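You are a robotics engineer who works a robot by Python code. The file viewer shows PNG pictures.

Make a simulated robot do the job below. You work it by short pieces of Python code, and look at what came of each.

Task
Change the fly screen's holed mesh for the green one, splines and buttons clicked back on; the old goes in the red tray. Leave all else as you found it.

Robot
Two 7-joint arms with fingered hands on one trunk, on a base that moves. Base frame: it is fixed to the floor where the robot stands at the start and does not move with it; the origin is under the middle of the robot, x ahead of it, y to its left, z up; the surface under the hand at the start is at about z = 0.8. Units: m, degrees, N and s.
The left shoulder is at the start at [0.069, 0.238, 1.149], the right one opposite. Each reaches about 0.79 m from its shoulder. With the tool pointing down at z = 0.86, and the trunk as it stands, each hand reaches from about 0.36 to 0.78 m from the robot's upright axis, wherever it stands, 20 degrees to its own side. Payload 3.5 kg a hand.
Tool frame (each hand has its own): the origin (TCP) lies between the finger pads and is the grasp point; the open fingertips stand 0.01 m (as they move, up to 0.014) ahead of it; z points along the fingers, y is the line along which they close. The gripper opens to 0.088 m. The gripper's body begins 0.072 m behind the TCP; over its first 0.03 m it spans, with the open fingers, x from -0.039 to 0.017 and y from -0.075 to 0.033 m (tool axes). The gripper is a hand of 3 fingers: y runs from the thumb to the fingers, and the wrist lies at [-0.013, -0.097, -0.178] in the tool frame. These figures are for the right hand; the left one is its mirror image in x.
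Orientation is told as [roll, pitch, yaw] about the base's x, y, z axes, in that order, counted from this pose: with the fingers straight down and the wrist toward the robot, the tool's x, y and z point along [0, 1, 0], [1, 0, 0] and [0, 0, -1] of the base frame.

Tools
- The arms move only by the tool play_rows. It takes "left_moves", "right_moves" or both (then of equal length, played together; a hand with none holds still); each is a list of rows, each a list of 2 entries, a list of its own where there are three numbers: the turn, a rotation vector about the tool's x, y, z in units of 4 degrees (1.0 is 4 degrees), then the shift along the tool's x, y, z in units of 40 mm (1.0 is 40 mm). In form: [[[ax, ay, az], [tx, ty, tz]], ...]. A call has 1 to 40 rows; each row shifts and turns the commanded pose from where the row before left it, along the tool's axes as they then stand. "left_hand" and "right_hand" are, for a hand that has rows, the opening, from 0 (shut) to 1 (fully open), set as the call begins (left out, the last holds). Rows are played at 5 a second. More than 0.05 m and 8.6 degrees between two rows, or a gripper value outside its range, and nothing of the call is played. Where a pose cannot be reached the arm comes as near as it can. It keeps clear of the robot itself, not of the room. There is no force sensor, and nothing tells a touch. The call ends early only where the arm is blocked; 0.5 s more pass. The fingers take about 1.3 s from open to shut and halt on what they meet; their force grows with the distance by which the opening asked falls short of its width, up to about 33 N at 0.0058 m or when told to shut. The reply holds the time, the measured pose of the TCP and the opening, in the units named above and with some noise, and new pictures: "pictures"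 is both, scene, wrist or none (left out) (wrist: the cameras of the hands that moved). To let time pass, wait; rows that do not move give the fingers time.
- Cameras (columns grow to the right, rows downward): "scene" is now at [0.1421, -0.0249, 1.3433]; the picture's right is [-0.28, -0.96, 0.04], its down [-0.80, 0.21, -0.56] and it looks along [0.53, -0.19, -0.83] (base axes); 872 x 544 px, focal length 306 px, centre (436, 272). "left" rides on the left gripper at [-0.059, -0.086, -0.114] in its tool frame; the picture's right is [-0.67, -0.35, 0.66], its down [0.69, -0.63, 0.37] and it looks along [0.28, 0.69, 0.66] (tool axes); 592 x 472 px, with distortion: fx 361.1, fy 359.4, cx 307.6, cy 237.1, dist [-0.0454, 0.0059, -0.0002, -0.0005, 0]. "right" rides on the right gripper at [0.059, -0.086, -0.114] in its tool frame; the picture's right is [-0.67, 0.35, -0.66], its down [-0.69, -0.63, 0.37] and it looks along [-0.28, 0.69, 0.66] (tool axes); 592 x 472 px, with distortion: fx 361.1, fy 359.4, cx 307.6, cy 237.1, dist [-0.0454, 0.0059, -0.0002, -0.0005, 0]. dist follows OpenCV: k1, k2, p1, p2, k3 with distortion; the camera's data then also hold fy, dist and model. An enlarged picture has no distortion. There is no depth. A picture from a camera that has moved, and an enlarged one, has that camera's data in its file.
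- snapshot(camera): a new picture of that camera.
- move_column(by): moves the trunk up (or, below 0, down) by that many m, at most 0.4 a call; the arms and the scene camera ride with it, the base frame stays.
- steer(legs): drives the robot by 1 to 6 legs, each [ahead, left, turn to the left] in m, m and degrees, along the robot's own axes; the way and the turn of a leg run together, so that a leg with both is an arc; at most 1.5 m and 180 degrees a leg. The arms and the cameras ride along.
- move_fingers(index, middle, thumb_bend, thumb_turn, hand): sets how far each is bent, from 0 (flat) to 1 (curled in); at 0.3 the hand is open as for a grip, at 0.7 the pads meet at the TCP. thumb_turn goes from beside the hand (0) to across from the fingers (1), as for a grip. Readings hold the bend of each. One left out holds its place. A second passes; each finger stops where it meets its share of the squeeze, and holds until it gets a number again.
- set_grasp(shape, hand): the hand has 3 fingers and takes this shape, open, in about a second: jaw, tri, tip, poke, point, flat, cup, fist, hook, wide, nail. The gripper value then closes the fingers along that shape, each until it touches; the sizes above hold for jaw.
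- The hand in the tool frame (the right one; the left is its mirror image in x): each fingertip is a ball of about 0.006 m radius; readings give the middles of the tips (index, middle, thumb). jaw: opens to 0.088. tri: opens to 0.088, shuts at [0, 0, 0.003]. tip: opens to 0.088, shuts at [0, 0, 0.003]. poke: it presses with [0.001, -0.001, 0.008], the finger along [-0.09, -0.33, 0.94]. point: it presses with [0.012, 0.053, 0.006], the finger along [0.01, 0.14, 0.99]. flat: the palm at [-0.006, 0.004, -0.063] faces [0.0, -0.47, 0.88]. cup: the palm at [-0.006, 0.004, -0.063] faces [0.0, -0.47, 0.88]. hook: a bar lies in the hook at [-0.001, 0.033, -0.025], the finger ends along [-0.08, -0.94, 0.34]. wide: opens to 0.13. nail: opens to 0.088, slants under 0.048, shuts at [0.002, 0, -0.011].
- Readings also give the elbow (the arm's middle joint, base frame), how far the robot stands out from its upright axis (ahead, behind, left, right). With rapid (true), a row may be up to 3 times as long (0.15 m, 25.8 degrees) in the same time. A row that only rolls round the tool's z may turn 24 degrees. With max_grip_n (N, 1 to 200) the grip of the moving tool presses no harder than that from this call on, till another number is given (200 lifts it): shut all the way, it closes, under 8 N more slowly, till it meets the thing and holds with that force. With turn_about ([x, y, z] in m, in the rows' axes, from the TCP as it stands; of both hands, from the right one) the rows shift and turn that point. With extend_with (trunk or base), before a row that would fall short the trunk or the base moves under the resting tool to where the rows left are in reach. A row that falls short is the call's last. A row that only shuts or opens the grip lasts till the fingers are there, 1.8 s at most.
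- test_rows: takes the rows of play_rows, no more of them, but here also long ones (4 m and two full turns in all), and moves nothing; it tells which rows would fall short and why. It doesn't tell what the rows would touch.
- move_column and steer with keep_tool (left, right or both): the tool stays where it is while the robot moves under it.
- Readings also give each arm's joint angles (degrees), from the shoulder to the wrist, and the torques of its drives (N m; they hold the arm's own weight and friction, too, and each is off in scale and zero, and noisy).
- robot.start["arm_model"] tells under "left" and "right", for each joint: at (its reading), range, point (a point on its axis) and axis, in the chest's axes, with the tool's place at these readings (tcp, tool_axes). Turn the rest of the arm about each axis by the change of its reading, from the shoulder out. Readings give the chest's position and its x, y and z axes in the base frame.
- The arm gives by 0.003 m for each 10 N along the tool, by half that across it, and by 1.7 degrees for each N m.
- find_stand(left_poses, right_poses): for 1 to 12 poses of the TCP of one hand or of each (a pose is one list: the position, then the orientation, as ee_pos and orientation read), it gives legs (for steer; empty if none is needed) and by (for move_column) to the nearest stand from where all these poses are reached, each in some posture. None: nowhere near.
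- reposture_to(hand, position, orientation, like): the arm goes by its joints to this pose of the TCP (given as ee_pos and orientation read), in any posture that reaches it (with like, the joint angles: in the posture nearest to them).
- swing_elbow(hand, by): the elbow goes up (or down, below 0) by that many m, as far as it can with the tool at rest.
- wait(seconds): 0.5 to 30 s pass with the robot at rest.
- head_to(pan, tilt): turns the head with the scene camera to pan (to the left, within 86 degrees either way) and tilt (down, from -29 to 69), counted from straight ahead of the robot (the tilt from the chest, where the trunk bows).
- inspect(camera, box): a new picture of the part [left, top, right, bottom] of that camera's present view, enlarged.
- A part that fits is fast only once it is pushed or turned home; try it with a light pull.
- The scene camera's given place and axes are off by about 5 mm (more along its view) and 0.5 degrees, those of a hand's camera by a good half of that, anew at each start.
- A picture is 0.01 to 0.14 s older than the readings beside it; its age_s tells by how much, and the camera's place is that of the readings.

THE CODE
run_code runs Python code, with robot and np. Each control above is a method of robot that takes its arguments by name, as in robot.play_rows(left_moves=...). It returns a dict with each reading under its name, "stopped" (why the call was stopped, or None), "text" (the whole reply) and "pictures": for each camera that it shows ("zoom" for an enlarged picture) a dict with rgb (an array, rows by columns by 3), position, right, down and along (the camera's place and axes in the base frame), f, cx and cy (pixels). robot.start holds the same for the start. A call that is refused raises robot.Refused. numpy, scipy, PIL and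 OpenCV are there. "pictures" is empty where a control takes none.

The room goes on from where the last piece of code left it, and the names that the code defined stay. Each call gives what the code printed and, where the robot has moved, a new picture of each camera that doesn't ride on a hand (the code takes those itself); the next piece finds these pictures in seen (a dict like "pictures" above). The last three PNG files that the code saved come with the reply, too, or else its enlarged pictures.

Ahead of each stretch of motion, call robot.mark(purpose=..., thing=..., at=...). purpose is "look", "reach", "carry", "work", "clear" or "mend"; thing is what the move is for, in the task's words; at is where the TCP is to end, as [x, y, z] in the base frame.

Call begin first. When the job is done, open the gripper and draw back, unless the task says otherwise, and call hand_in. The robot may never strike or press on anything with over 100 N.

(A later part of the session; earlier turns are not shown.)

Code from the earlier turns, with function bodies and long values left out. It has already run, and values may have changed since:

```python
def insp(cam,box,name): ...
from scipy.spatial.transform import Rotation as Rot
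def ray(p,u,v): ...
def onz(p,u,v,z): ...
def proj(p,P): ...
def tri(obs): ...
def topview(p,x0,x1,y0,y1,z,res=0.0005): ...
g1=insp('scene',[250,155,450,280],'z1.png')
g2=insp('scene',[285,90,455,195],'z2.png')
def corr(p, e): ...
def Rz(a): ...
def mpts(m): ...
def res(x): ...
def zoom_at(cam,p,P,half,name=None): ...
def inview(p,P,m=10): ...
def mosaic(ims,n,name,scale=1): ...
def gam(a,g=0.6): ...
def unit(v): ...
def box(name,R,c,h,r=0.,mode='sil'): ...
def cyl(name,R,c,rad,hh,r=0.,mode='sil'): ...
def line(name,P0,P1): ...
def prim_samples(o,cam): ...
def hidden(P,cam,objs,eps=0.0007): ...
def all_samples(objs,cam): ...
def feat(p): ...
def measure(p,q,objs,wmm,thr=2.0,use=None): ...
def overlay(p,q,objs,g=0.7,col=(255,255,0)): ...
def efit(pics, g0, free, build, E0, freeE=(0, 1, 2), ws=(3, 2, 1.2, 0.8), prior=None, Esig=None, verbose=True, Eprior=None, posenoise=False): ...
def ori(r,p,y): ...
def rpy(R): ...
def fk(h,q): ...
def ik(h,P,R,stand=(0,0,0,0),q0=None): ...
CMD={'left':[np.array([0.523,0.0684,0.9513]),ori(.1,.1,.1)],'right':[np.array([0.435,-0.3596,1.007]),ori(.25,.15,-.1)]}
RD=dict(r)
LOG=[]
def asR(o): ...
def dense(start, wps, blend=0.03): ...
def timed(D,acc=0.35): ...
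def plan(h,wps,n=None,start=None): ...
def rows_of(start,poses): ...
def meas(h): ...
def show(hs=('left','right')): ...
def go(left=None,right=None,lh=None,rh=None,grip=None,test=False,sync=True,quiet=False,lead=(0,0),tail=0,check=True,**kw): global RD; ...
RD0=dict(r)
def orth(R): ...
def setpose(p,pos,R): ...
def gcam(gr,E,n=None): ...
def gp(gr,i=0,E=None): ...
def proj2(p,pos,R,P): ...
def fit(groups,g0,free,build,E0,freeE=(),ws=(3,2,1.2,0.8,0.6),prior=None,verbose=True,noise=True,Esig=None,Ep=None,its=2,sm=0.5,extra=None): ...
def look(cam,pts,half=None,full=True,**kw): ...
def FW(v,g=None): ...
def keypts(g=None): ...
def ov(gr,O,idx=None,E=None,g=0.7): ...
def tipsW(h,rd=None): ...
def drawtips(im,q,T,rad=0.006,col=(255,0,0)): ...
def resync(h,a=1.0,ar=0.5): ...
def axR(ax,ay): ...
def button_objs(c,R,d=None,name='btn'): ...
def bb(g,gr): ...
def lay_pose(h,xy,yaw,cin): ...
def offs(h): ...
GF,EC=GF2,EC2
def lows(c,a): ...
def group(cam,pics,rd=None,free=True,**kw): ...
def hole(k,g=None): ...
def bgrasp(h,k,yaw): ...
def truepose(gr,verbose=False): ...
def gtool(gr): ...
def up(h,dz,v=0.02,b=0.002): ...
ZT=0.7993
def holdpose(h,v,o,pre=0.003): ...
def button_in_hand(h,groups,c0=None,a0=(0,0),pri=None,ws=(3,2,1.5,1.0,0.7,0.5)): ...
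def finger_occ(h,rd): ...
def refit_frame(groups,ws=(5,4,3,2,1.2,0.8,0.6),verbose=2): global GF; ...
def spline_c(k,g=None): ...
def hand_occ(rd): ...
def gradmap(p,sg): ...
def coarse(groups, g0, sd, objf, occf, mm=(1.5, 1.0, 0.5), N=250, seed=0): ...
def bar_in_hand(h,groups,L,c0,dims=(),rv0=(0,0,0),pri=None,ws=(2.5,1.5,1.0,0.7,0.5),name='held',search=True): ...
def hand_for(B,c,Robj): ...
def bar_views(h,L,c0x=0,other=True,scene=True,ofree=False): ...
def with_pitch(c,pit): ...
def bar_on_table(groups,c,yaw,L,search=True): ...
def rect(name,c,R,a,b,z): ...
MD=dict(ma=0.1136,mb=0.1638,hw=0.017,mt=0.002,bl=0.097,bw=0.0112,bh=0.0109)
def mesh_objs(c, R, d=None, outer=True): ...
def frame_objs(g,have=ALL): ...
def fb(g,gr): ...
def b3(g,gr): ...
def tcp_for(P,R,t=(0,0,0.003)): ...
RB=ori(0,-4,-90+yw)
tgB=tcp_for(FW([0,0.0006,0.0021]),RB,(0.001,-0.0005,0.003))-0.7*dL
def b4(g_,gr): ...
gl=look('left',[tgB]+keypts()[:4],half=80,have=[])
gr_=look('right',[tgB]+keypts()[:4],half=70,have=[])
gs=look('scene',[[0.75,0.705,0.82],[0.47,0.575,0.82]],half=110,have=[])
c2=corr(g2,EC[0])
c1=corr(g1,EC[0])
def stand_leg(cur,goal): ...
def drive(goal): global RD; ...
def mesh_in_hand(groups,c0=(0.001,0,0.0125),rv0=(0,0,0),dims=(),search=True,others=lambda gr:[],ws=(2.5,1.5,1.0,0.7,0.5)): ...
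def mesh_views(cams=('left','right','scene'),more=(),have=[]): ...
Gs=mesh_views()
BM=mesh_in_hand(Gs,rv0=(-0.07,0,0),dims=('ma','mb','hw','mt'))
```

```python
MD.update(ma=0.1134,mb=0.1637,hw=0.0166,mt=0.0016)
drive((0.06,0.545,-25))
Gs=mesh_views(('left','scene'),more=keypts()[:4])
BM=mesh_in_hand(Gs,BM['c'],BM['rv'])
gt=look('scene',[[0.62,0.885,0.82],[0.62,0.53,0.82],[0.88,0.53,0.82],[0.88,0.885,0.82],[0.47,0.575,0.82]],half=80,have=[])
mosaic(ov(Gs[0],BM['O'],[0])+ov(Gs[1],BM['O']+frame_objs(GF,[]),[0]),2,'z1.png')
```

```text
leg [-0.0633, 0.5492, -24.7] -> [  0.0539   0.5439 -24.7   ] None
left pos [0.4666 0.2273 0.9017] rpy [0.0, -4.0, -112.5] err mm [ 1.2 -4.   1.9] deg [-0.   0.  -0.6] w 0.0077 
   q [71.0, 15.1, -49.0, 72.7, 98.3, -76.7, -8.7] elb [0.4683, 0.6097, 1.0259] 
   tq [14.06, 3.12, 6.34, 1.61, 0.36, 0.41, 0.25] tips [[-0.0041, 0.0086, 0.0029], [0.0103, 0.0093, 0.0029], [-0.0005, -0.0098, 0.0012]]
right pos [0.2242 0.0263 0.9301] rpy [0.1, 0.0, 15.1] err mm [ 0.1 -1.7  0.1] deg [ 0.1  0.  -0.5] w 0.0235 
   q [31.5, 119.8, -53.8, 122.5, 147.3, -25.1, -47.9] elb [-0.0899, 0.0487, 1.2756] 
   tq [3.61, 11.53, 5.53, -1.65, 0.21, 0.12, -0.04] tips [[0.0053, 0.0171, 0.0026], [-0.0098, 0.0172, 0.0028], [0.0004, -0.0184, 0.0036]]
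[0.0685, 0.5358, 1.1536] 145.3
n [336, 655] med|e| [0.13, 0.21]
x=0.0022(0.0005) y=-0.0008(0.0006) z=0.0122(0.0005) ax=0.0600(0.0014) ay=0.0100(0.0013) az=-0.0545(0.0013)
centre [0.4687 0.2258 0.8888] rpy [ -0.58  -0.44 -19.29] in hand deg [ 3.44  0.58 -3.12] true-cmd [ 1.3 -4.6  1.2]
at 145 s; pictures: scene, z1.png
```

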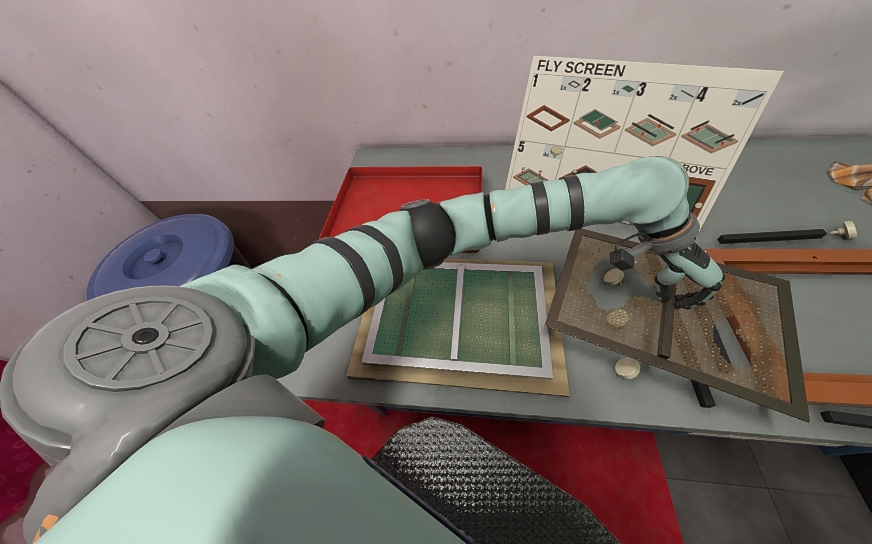

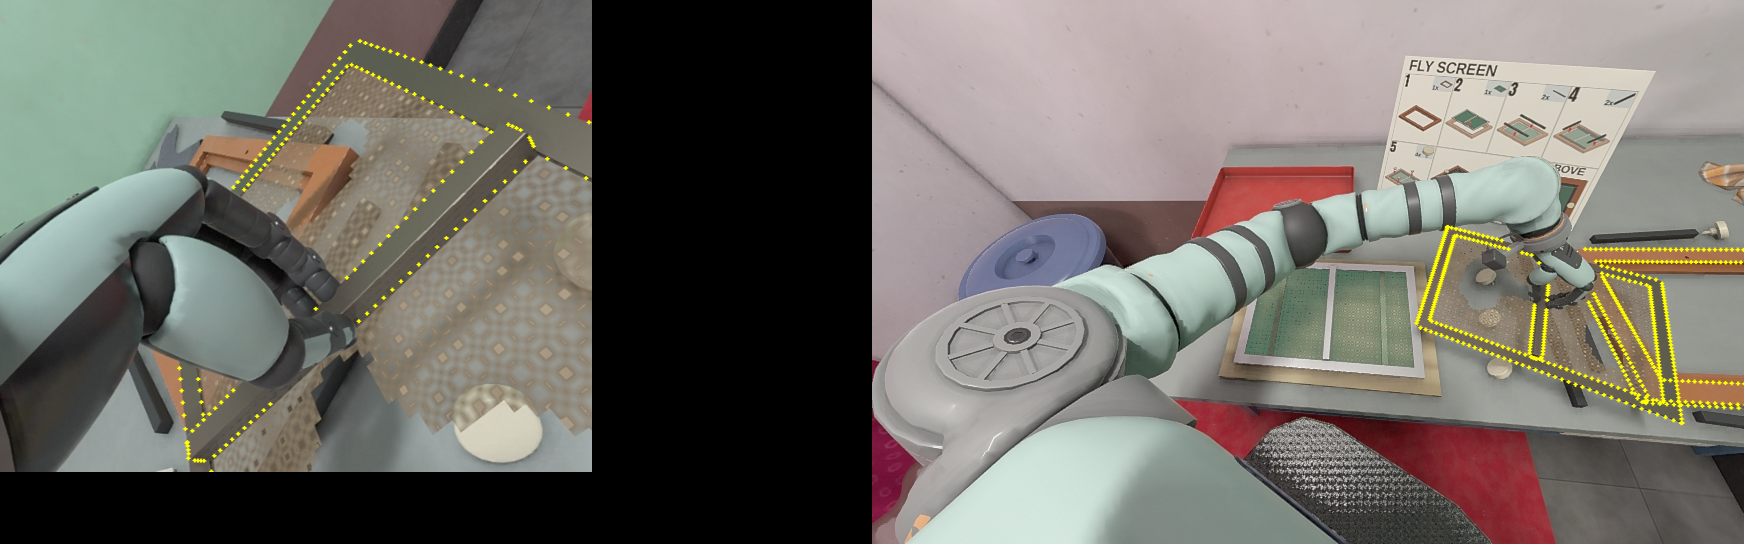

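```python
def spin_cmd(deg):
    b=np.array([*RD['robot x, y, heading'][:2],0]);Rd=Rz(np.radians(deg))
    for h in CMD: CMD[h][0]=Rd@(CMD[h][0]-b)+b;CMD[h][1]=Rd@CMD[h][1]
spin_cmd(-0.5);show()
gold=group('scene',[g1,g2],RD0,have=[])
def tray_objs(g):
    c=np.array([g['tx'],g['ty'],0]);R=Rz(g['tyaw']);o=box('tray',R,c+[0,0,ZT+g['th']/2],[g['ta'],g['tb'],g['th']/2],0.0015);return [o]+rect('ti',c,R,g['ta']-0.003,g['tb']-0.003,ZT+g['th'])
def green_objs(g): return mesh_objs(np.array([g['gx'],g['gy'],g['gz']]),Rz(g['gyaw']))
g0=dict(tx=0.752,ty=0.708,tyaw=0.015,ta=0.131,tb=0.1815,th=0.036,gx=0.468,gy=0.564,gz=0.818,gyaw=0.015)
gs=look('scene',[[0.36,0.72,0.82],[0.36,0.41,0.82],[0.58,0.41,0.82],[0.47,0.57,0.82]],half=80,have=[]);gs['pics']+=gt['pics'][1:5]+[zoom_at('scene',gp(gs),P,70) for P in([0.64,-0.1,0.82],[0.38,-0.05,0.82])]
for p in gs['pics']: feat(p)
bt=lambda g,gr: tray_objs(g)+green_objs(g)+(frame_objs(GF,[]) if gr is gs else [])
GT,_=fit([gs,gold],g0,list(g0),bt,EC,ws=(8,5,3,2,1.2,0.8),verbose=2)
mosaic(ov(gs,bt(GT,gs),[1,3,4,7])+ov(gold,bt(GT,gold)),3,'z1.png',0.7)
```

```text
left pos [0.4666 0.2273 0.9017] rpy [0.0, -4.0, -112.5] err mm [ 3.9 -0.4  1.9] deg [-0.   0.  -0.1] w 0.0077 
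   q [71.0, 15.1, -49.0, 72.7, 98.3, -76.7, -8.7] elb [0.4683, 0.6097, 1.0259] 
   tq [14.06, 3.12, 6.34, 1.61, 0.36, 0.41, 0.25] tips [[-0.0041, 0.0086, 0.0029], [0.0103, 0.0093, 0.0029], [-0.0005, -0.0098, 0.0012]]
right pos [0.2242 0.0263 0.9301] rpy [0.1, 0.0, 15.1] err mm [ 4.6 -0.3  0.1] deg [0.1 0.  0. ] w 0.0235 
   q [31.5, 119.8, -53.8, 122.5, 147.3, -25.1, -47.9] elb [-0.0899, 0.0487, 1.2756] 
   tq [3.61, 11.53, 5.53, -1.65, 0.21, 0.12, -0.04] tips [[0.0053, 0.0171, 0.0026], [-0.0098, 0.0172, 0.0028], [0.0004, -0.0184, 0.0036]]
n [1810, 836] med|e| [0.42, 0.14]
tx=0.7547(0.0007) ty=0.7118(0.0004) tyaw=0.0147(0.0011) ta=0.1342(0.0002) tb=0.1869(0.0002) th=0.0353(0.0002) gx=0.4651(0.0004) gy=0.5613(0.0002) gz=0.8220(0.0003) gyaw=0.0118(0.0008)
scene [-0.1   0.17 -0.1 ] [ 0.1  -0.01  0.02]
scene [0.12 0.3  0.03] [ 0.01 -0.03  0.09]
at 145 s; pictures: z1.png
```

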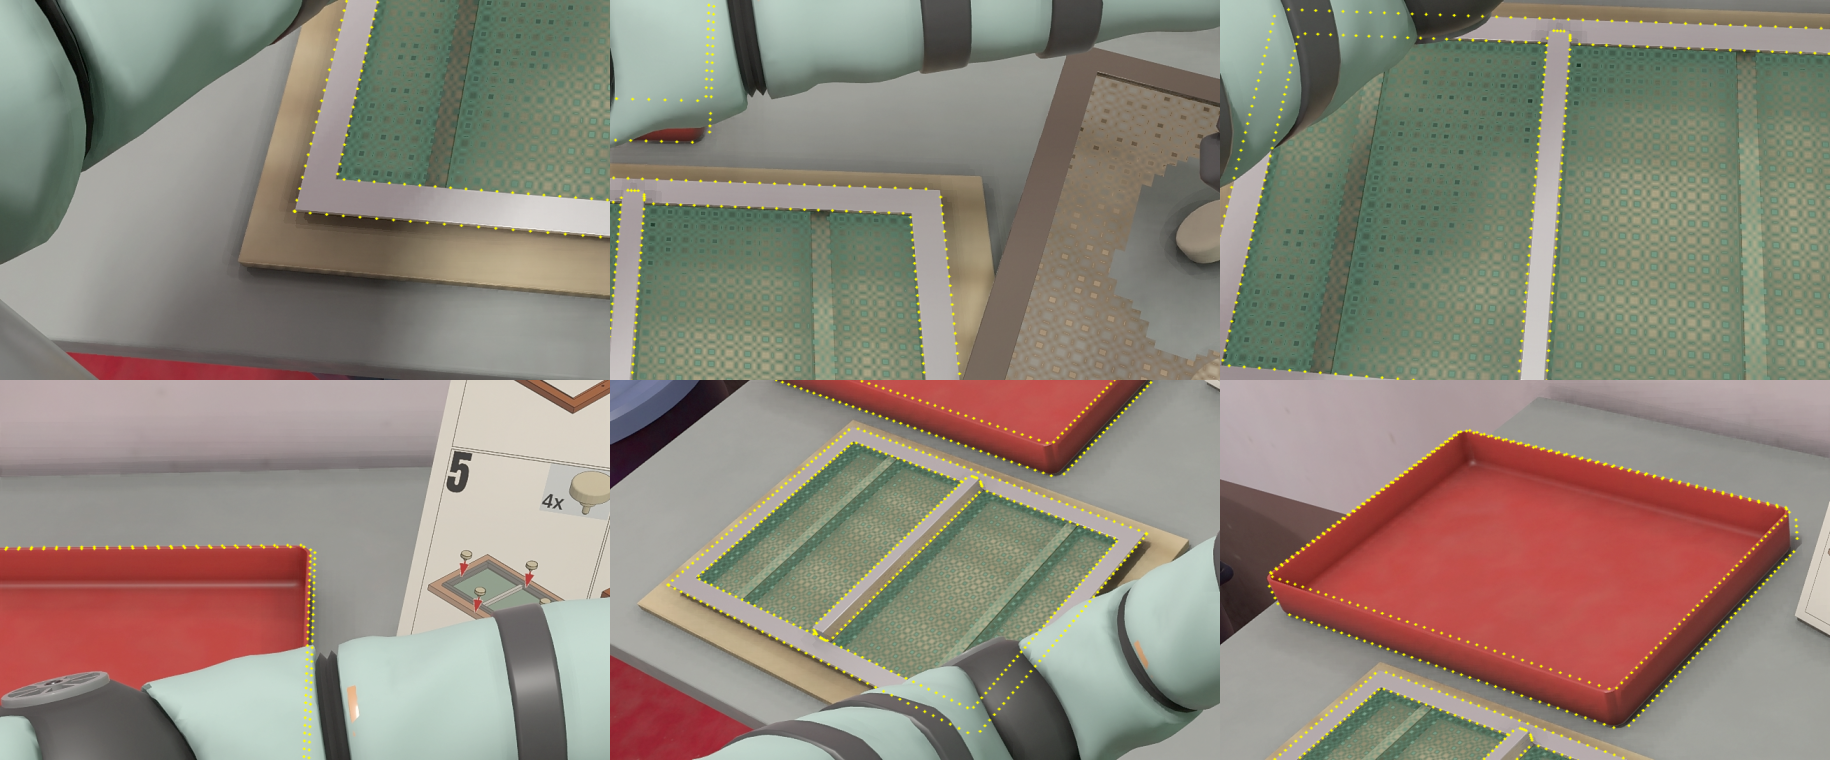

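```python
for h in CMD: CMD[h][0]=CMD[h][0]+[0.0042,-0.0004,0]
CMD['left'][0]=CMD['left'][0]+[0,0,0.0006]
Rt=Rz(GT['tyaw']);P6,R6=hand_for(BM,[0.7547,0.7125,0.852],Rt);print(P6,rpy(R6))
robot.mark(purpose='carry',thing='holed mesh to the red tray',at=(P6-[0,0,0.047]).tolist())
go(left=[([0.50,0.58,0.905],(0,-4,-97),0.2,0.08),([0.62,0.71,0.895],R6,0.18,0.05),(P6+[0,0,0.015],R6,0.15,0.012),(P6,R6,0.05)])
Gs=mesh_views(('left','scene'))
BM=mesh_in_hand(Gs,BM['c'],BM['rv'])
O=BM['O']+tray_objs(GT)
mosaic(ov(Gs[0],O,[0,2])+ov(Gs[1],O,[0,2]),2,'z1.png')
```

```text
[0.7526 0.7126 0.8642] [ -0.482   -3.4507 -92.2626]
t 150.9 rows 22
left pos [0.7551 0.7139 0.8633] rpy [-0.5, -3.7, -92.4] err mm [ 2.5  1.3 -0.9] deg [-0.2  0.  -0.1] w 0.0072 
   q [52.7, 57.1, -24.8, 40.4, 134.0, -101.0, -54.8] elb [0.4856, 0.8446, 1.0592] 
   tq [13.54, 10.74, 4.51, 0.29, 0.62, 0.1, 0.23] tips [[0.0, 0.0104, 0.0037], [0.0089, 0.0069, 0.0018], [-0.0022, -0.0091, 0.002]]
n [133, 578] med|e| [0.39, 0.6]
x=0.0001(0.0006) y=0.0016(0.0006) z=0.0069(0.0006) ax=0.1584(0.0017) ay=-0.0588(0.0015) az=-0.1912(0.0019)
centre [0.7538 0.7109 0.8568] rpy [5.81 3.71 8.64] in hand deg [  9.08  -3.37 -10.96] true-cmd [ 1.2  0.3 -0.6]
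at 151 s; pictures: scene, z1.png
```

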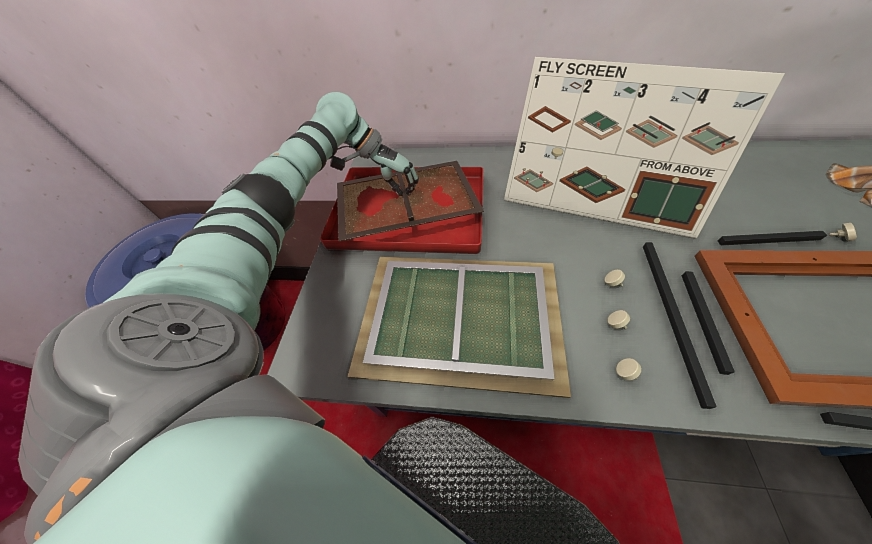

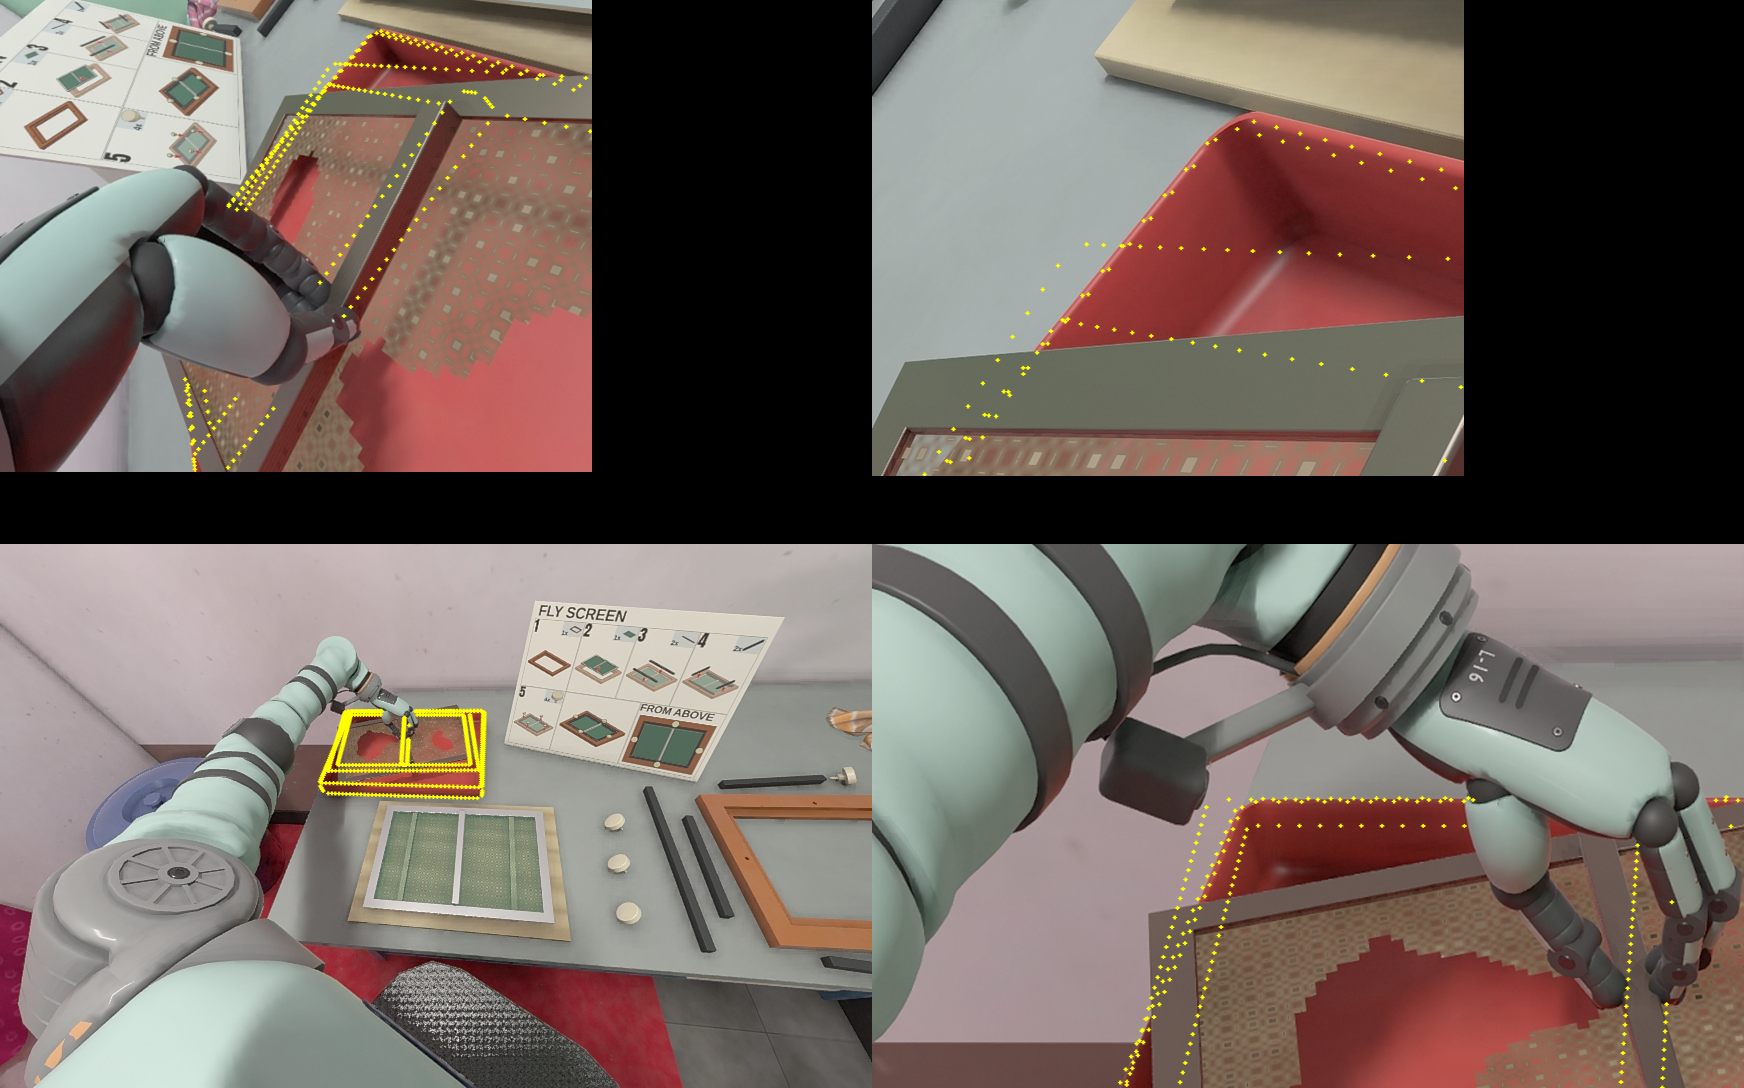

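```python
BM=mesh_in_hand(Gs,(0.002,0,0.012),(0.06,0.0,-0.36))
O=BM['O']+tray_objs(GT)
mosaic(ov(Gs[0],O,[0,2])+ov(Gs[1],O,[0,2]),2,'z1.png');print(RD['left_bend'])
```

```text
n [220, 1136] med|e| [0.33, 0.25]
x=0.0013(0.0005) y=-0.0026(0.0006) z=0.0133(0.0005) ax=0.0779(0.0015) ay=-0.0664(0.0011) az=-0.3963(0.0013)
centre [0.7554 0.7149 0.8496] rpy [ 1.9   4.69 20.3 ] in hand deg [  4.46  -3.81 -22.7 ] true-cmd [ 1.5  0.6 -1.2]
[0.66, 0.7, 0.66, 1.0]
at 151 s; pictures: z1.png
```

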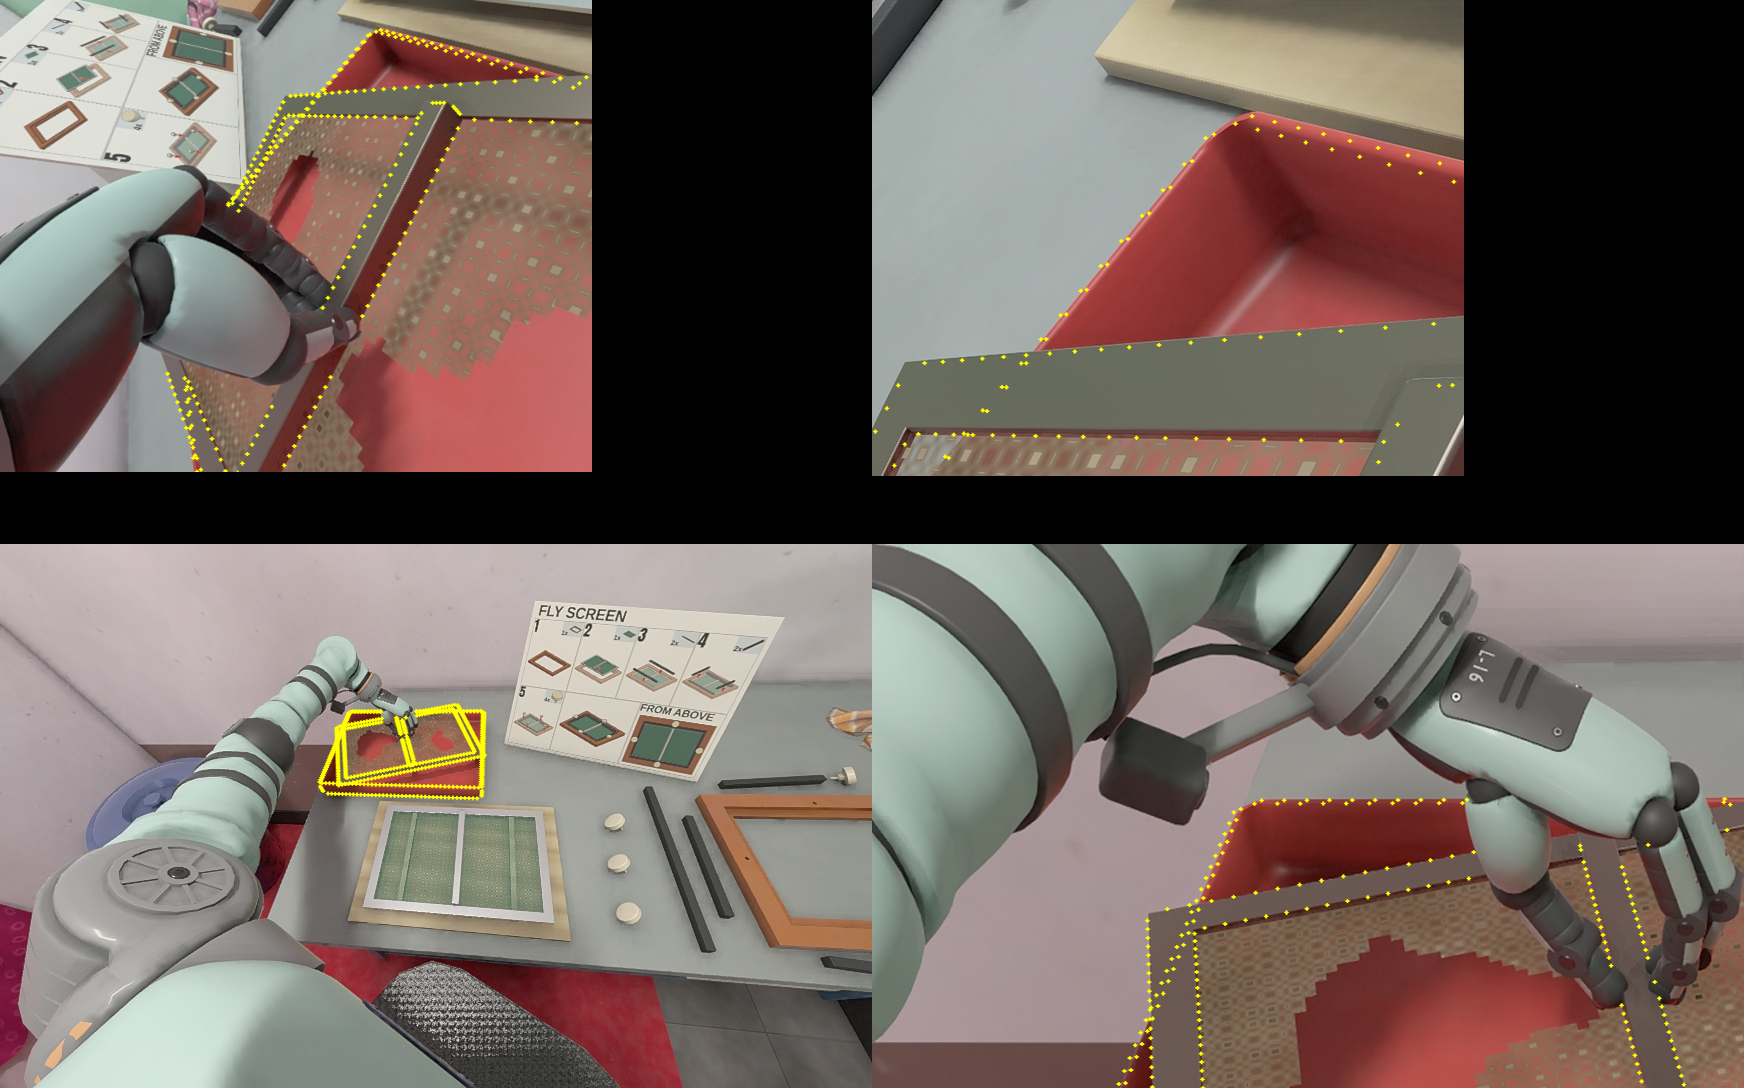

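```python
d=BM['tool'][0]-CMD['left'][0]
P6,R6=hand_for(BM,[0.753,0.7125,0.851],Rz(np.radians(7)));P6=P6-d;print(P6,rpy(R6))
go(left=[(P6,R6,0.08)],lh=0.08)
Gs=mesh_views(('left','scene'))
res=[]
for az in(-0.4,-0.25,-0.1):
    res.append(mesh_in_hand(Gs,(0.002,0,0.013),(0.07,-0.04,az)))
mosaic([ov(Gs[0],b['O'],[0])[0] for b in res]+[gam(Gs[1]['pics'][0]['rgb'][60:330,200:620])],2,'z1.png')
```

```text
[0.7487 0.7108 0.8655] [   4.5858   -3.5979 -105.8673]
t 152.5 rows 6
left pos [0.7487 0.7112 0.8653] rpy [4.7, -3.8, -105.8] err mm [-0.   0.4 -0.2] deg [-0.2 -0.1  0.1] w 0.0059 
   q [54.3, 55.6, -23.6, 37.9, 135.7, -108.7, -65.0] elb [0.4868, 0.8333, 1.061] 
   tq [11.58, 10.14, 4.27, 0.56, 0.38, 0.08, 0.14] tips [[-0.0044, 0.0092, 0.0033], [0.0087, 0.0091, 0.0031], [0.0, -0.0094, 0.0028]]
n [141, 622] med|e| [0.37, 0.56]
x=-0.0039(0.0006) y=-0.0021(0.0006) z=0.0138(0.0006) ax=0.1291(0.0018) ay=-0.1332(0.0019) az=-0.2658(0.0018)
centre [0.7465 0.7127 0.851 ] rpy [ 3.45  3.12 -0.24] in hand deg [  7.4   -7.63 -15.23] true-cmd [ 0.1  0.  -0.3]
n [142, 603] med|e| [0.32, 0.66]
x=-0.0148(0.0006) y=0.0025(0.0006) z=0.0128(0.0006) ax=0.1771(0.0019) ay=0.0196(0.0022) az=-0.2034(0.0019)
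centre [0.7353 0.7113 0.8511] rpy [ 5.28 -5.9  -3.75] in hand deg [ 10.15   1.12 -11.65] true-cmd [ 0.6  0.  -0.6]
n [129, 610] med|e| [0.37, 0.57]
x=-0.0061(0.0006) y=0.0007(0.0006) z=0.0094(0.0006) ax=0.1593(0.0019) ay=-0.0377(0.0020) az=-0.2028(0.0019)
centre [0.7435 0.7104 0.8552] rpy [ 4.61 -2.52 -3.77] in hand deg [  9.13  -2.16 -11.62] true-cmd [ 0.2 -0.5 -0.5]
at 152 s; pictures: scene, z1.png
```

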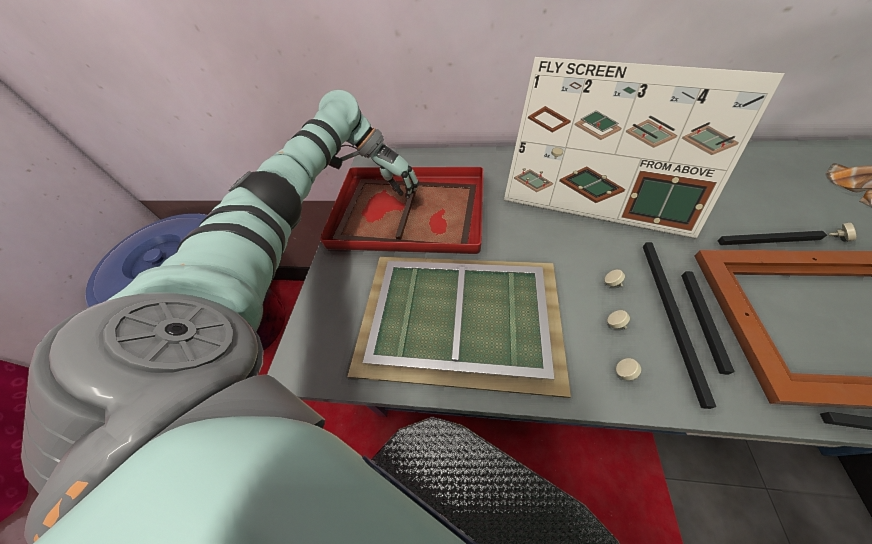

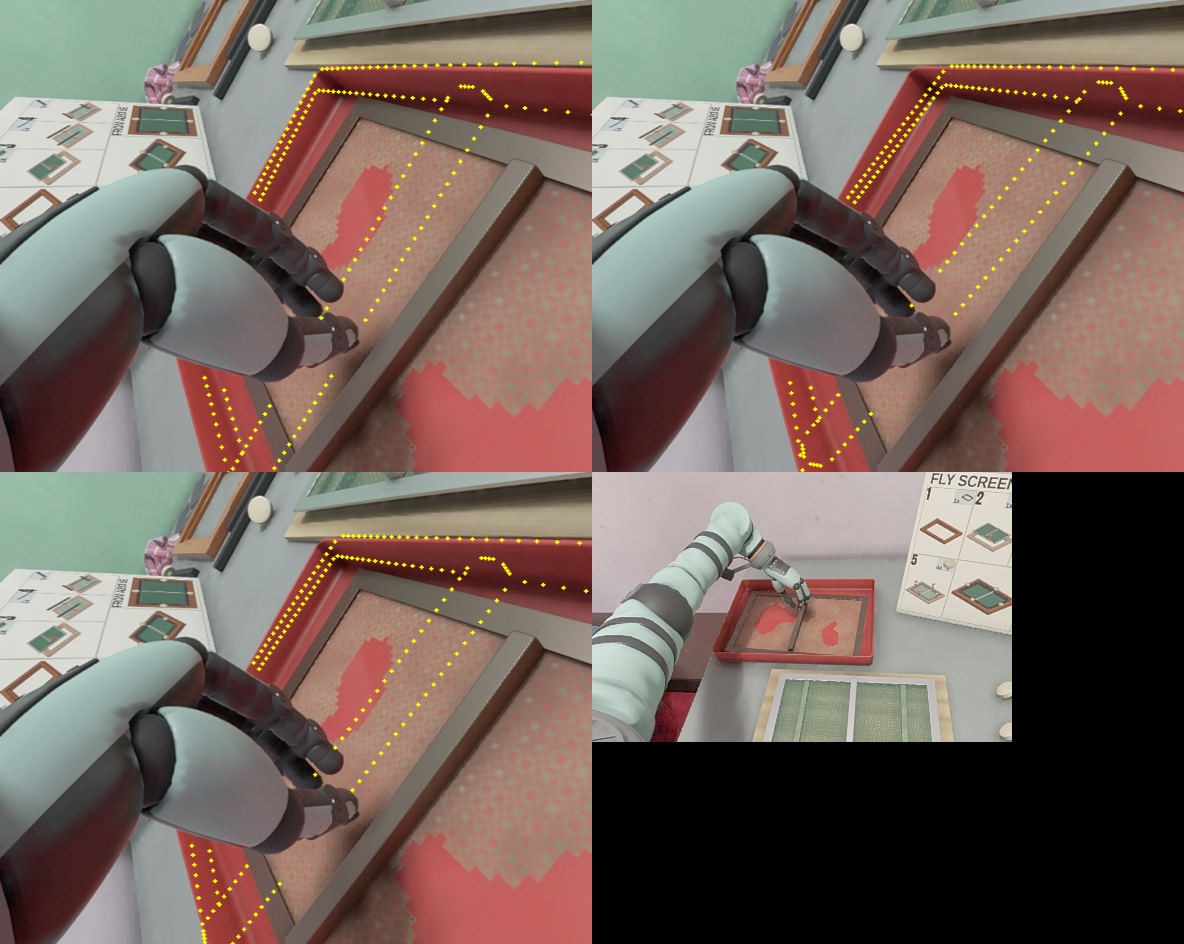

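```python
gyw=np.degrees(GT['gyaw']);RG=ori(0,-4,-90+gyw);cG=np.array([GT['gx'],GT['gy'],GT['gz']])
tgG=tcp_for(cG+[0,0,0.0085],RG,(0.0015,-0.0003,0.0025))
robot.mark(purpose='reach',thing='green mesh, by its middle bar',at=tgG.tolist())
go(left=[([0.70,0.70,0.895],(2,-4,-99),0.18,0.03),(tgG+[0.02,0.01,0.06],RG,0.22,0.03),(tgG+[0,0,0.007],RG,0.08)],lh=0.3)
pts=[cG+[sx*0.105,sy*0.155,0] for sx in(1,-1) for sy in(1,-1)]+[cG+[sx*0.1,0,0.005] for sx in(1,-1,0)]
gl=look('left',pts,half=80,have=[]);gs=look('scene',pts[:6],half=60,have=[])
bg=lambda g,gr: green_objs(g)+hand_occ(gr['rd'])
GT,_=fit([gl,gs],GT,['gx','gy','gz','gyaw'],bg,EC,ws=(4,3,2,1.2,0.8,0.6),verbose=2)
cG=np.array([GT['gx'],GT['gy'],GT['gz']]);tp=gtool(gl);print('true-cmd',np.round((tp[0]-CMD['left'][0])*1000,1),'hem centre in tool',tp[1].T@(cG-tp[0]))
ims=ov(gl,bg(GT,gl));drawtips(ims[-1],gp(gl,len(ims)-1),tipsW('left'))
zt_=insp('scene',[300,140,510,270],'z2.png')
mosaic(ims,3,'z1.png')
```

```text
t 156.1 rows 13
left pos [0.463  0.5608 0.8414] rpy [0.0, -4.0, -89.4] err mm [-0.6 -0.4  1.4] deg [ 0.   0.  -0.1] w 0.0239 
   q [18.6, 65.3, -29.3, 129.2, 86.1, -60.7, 1.1] elb [0.3859, 0.945, 1.0107] 
   tq [5.51, 7.76, 5.61, 0.86, 0.1, 0.34, 0.17] tips [[-0.0051, 0.0187, 0.0036], [0.0091, 0.0183, 0.0025], [-0.0005, -0.0186, 0.0031]]
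n [303, 657] med|e| [0.15, 0.38]
gx=0.4653(0.0005) gy=0.5598(0.0006) gz=0.8223(0.0005) gyaw=0.0107(0.0014)
left [-0.01  0.04 -0.48] [-0.01  0.01  0.01]
scene [ 0.01 -0.02  0.25] [-0.01 -0.04 -0.01]
true-cmd [-0.3 -0.1 -0. ] hem centre in tool [0.002  0.     0.0177]
at 156 s; pictures: scene, z2.png, z1.png
```

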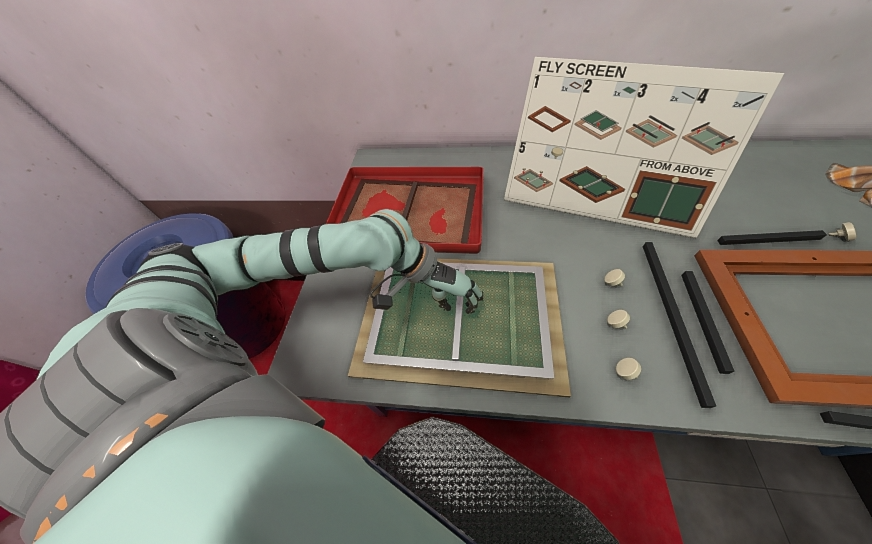

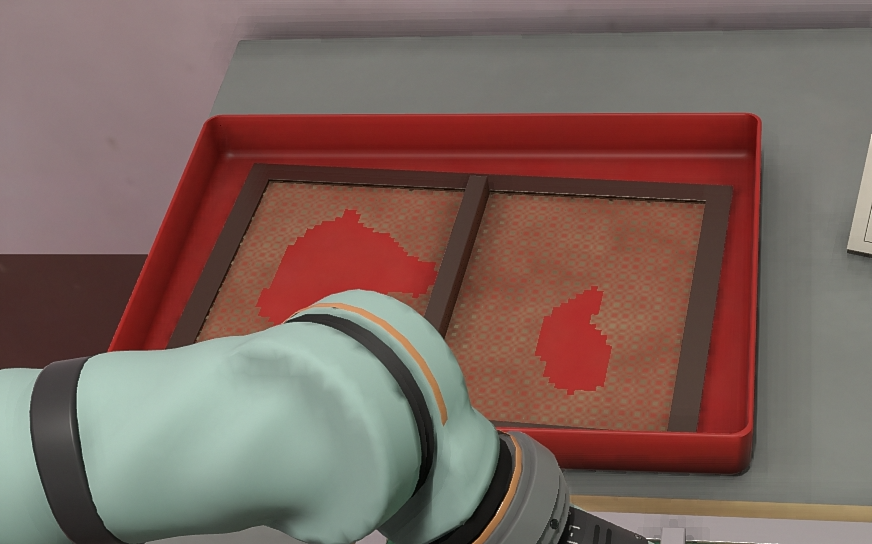

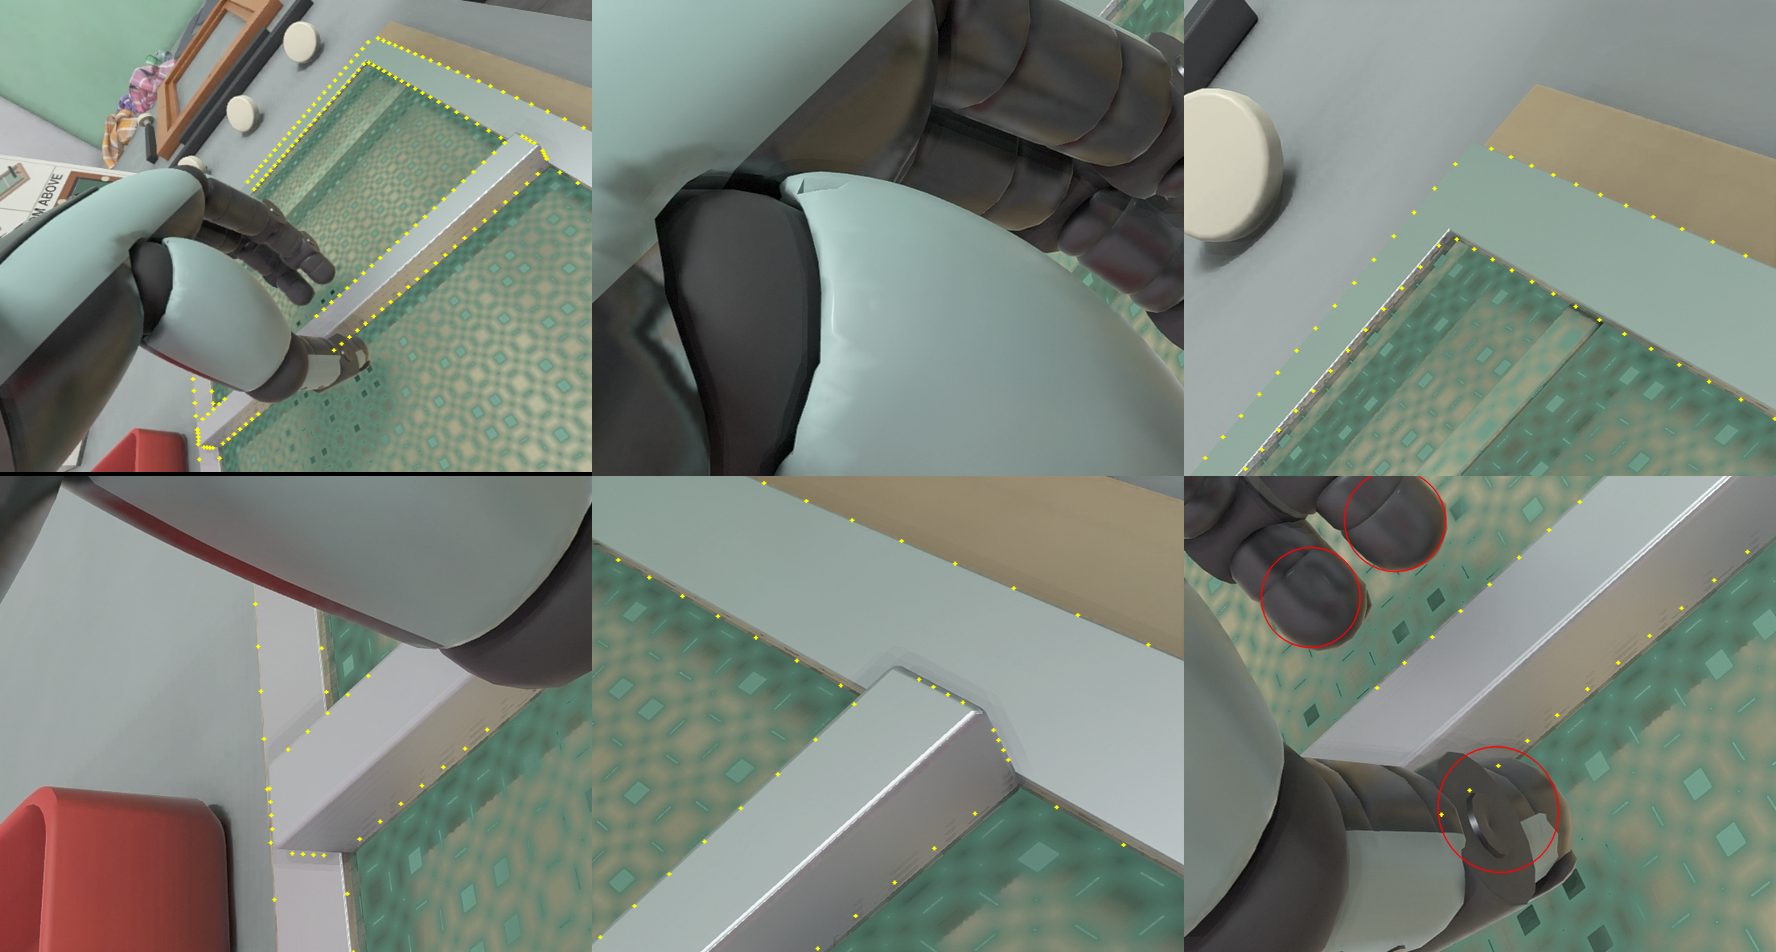

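```python
import inspect as _insp
from PIL import Image
ps=robot.snapshot(camera='scene')['pictures']['scene'];pl=robot.snapshot(camera='left')['pictures']['left']
Image.fromarray(ps['rgb']).resize((1308,816)).save('s.png');Image.fromarray(pl['rgb']).resize((1184,944)).save('l.png')
print(RD['text'])
print(MD)
```

```text
time: 156.1
left_ee_pos: [0.463, 0.5608, 0.8414]
left_orientation: [0.0, -4.0, -89.4]
left_width: 0.0239
left_shape: jaw
left_bend: [0.58, 0.58, 0.59, 1.0]
left_fingertips: [[-0.0051, 0.0187, 0.0036], [0.0091, 0.0183, 0.0025], [-0.0005, -0.0186, 0.0031]]
left_joint angles: [18.6, 65.3, -29.3, 129.2, 86.1, -60.7, 1.1]
left_joint torques: [5.51, 7.76, 5.61, 0.86, 0.1, 0.34, 0.17]
left_elbow: [0.3859, 0.945, 1.0107]
right_ee_pos: [0.2251, 0.0291, 0.9304]
right_orientation: [0.0, 0.1, 15.1]
right_width: 0.0235
right_shape: jaw
right_bend: [0.61, 0.6, 0.59, 1.0]
right_fingertips: [[0.0053, 0.0171, 0.0026], [-0.0098, 0.0172, 0.0028], [0.0004, -0.0184, 0.0036]]
right_joint angles: [31.2, 119.4, -53.6, 122.2, 146.8, -25.2, -47.5]
right_joint torques: [3.88, 10.79, 5.3, -2.12, 0.29, 0.01, -0.01]
right_elbow: [-0.0904, 0.0486, 1.2766]
left joints allow a turn about the tool's z of: [250.0, -130.0]
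trunk travel left (down, up): [-0.225, 0.229]
robot x, y, heading: [0.0539, 0.5437, -24.7]
stands out: [0.418, 0.245, 0.576, 0.582]
chest position: [0.068, 0.5377, 1.1537]
chest axes: [[0.8988, -0.4154, -0.14], [0.4196, 0.9077, 0.0004], [0.127, -0.0591, 0.9901]]
head pan, tilt: [32.0, 48.0]
{'ma': 0.1134, 'mb': 0.1637, 'hw': 0.0166, 'mt': 0.0016, 'bl': 0.0975, 'bw': 0.012, 'bh': 0.0112}
at 156 s; pictures: s.png, l.png
```

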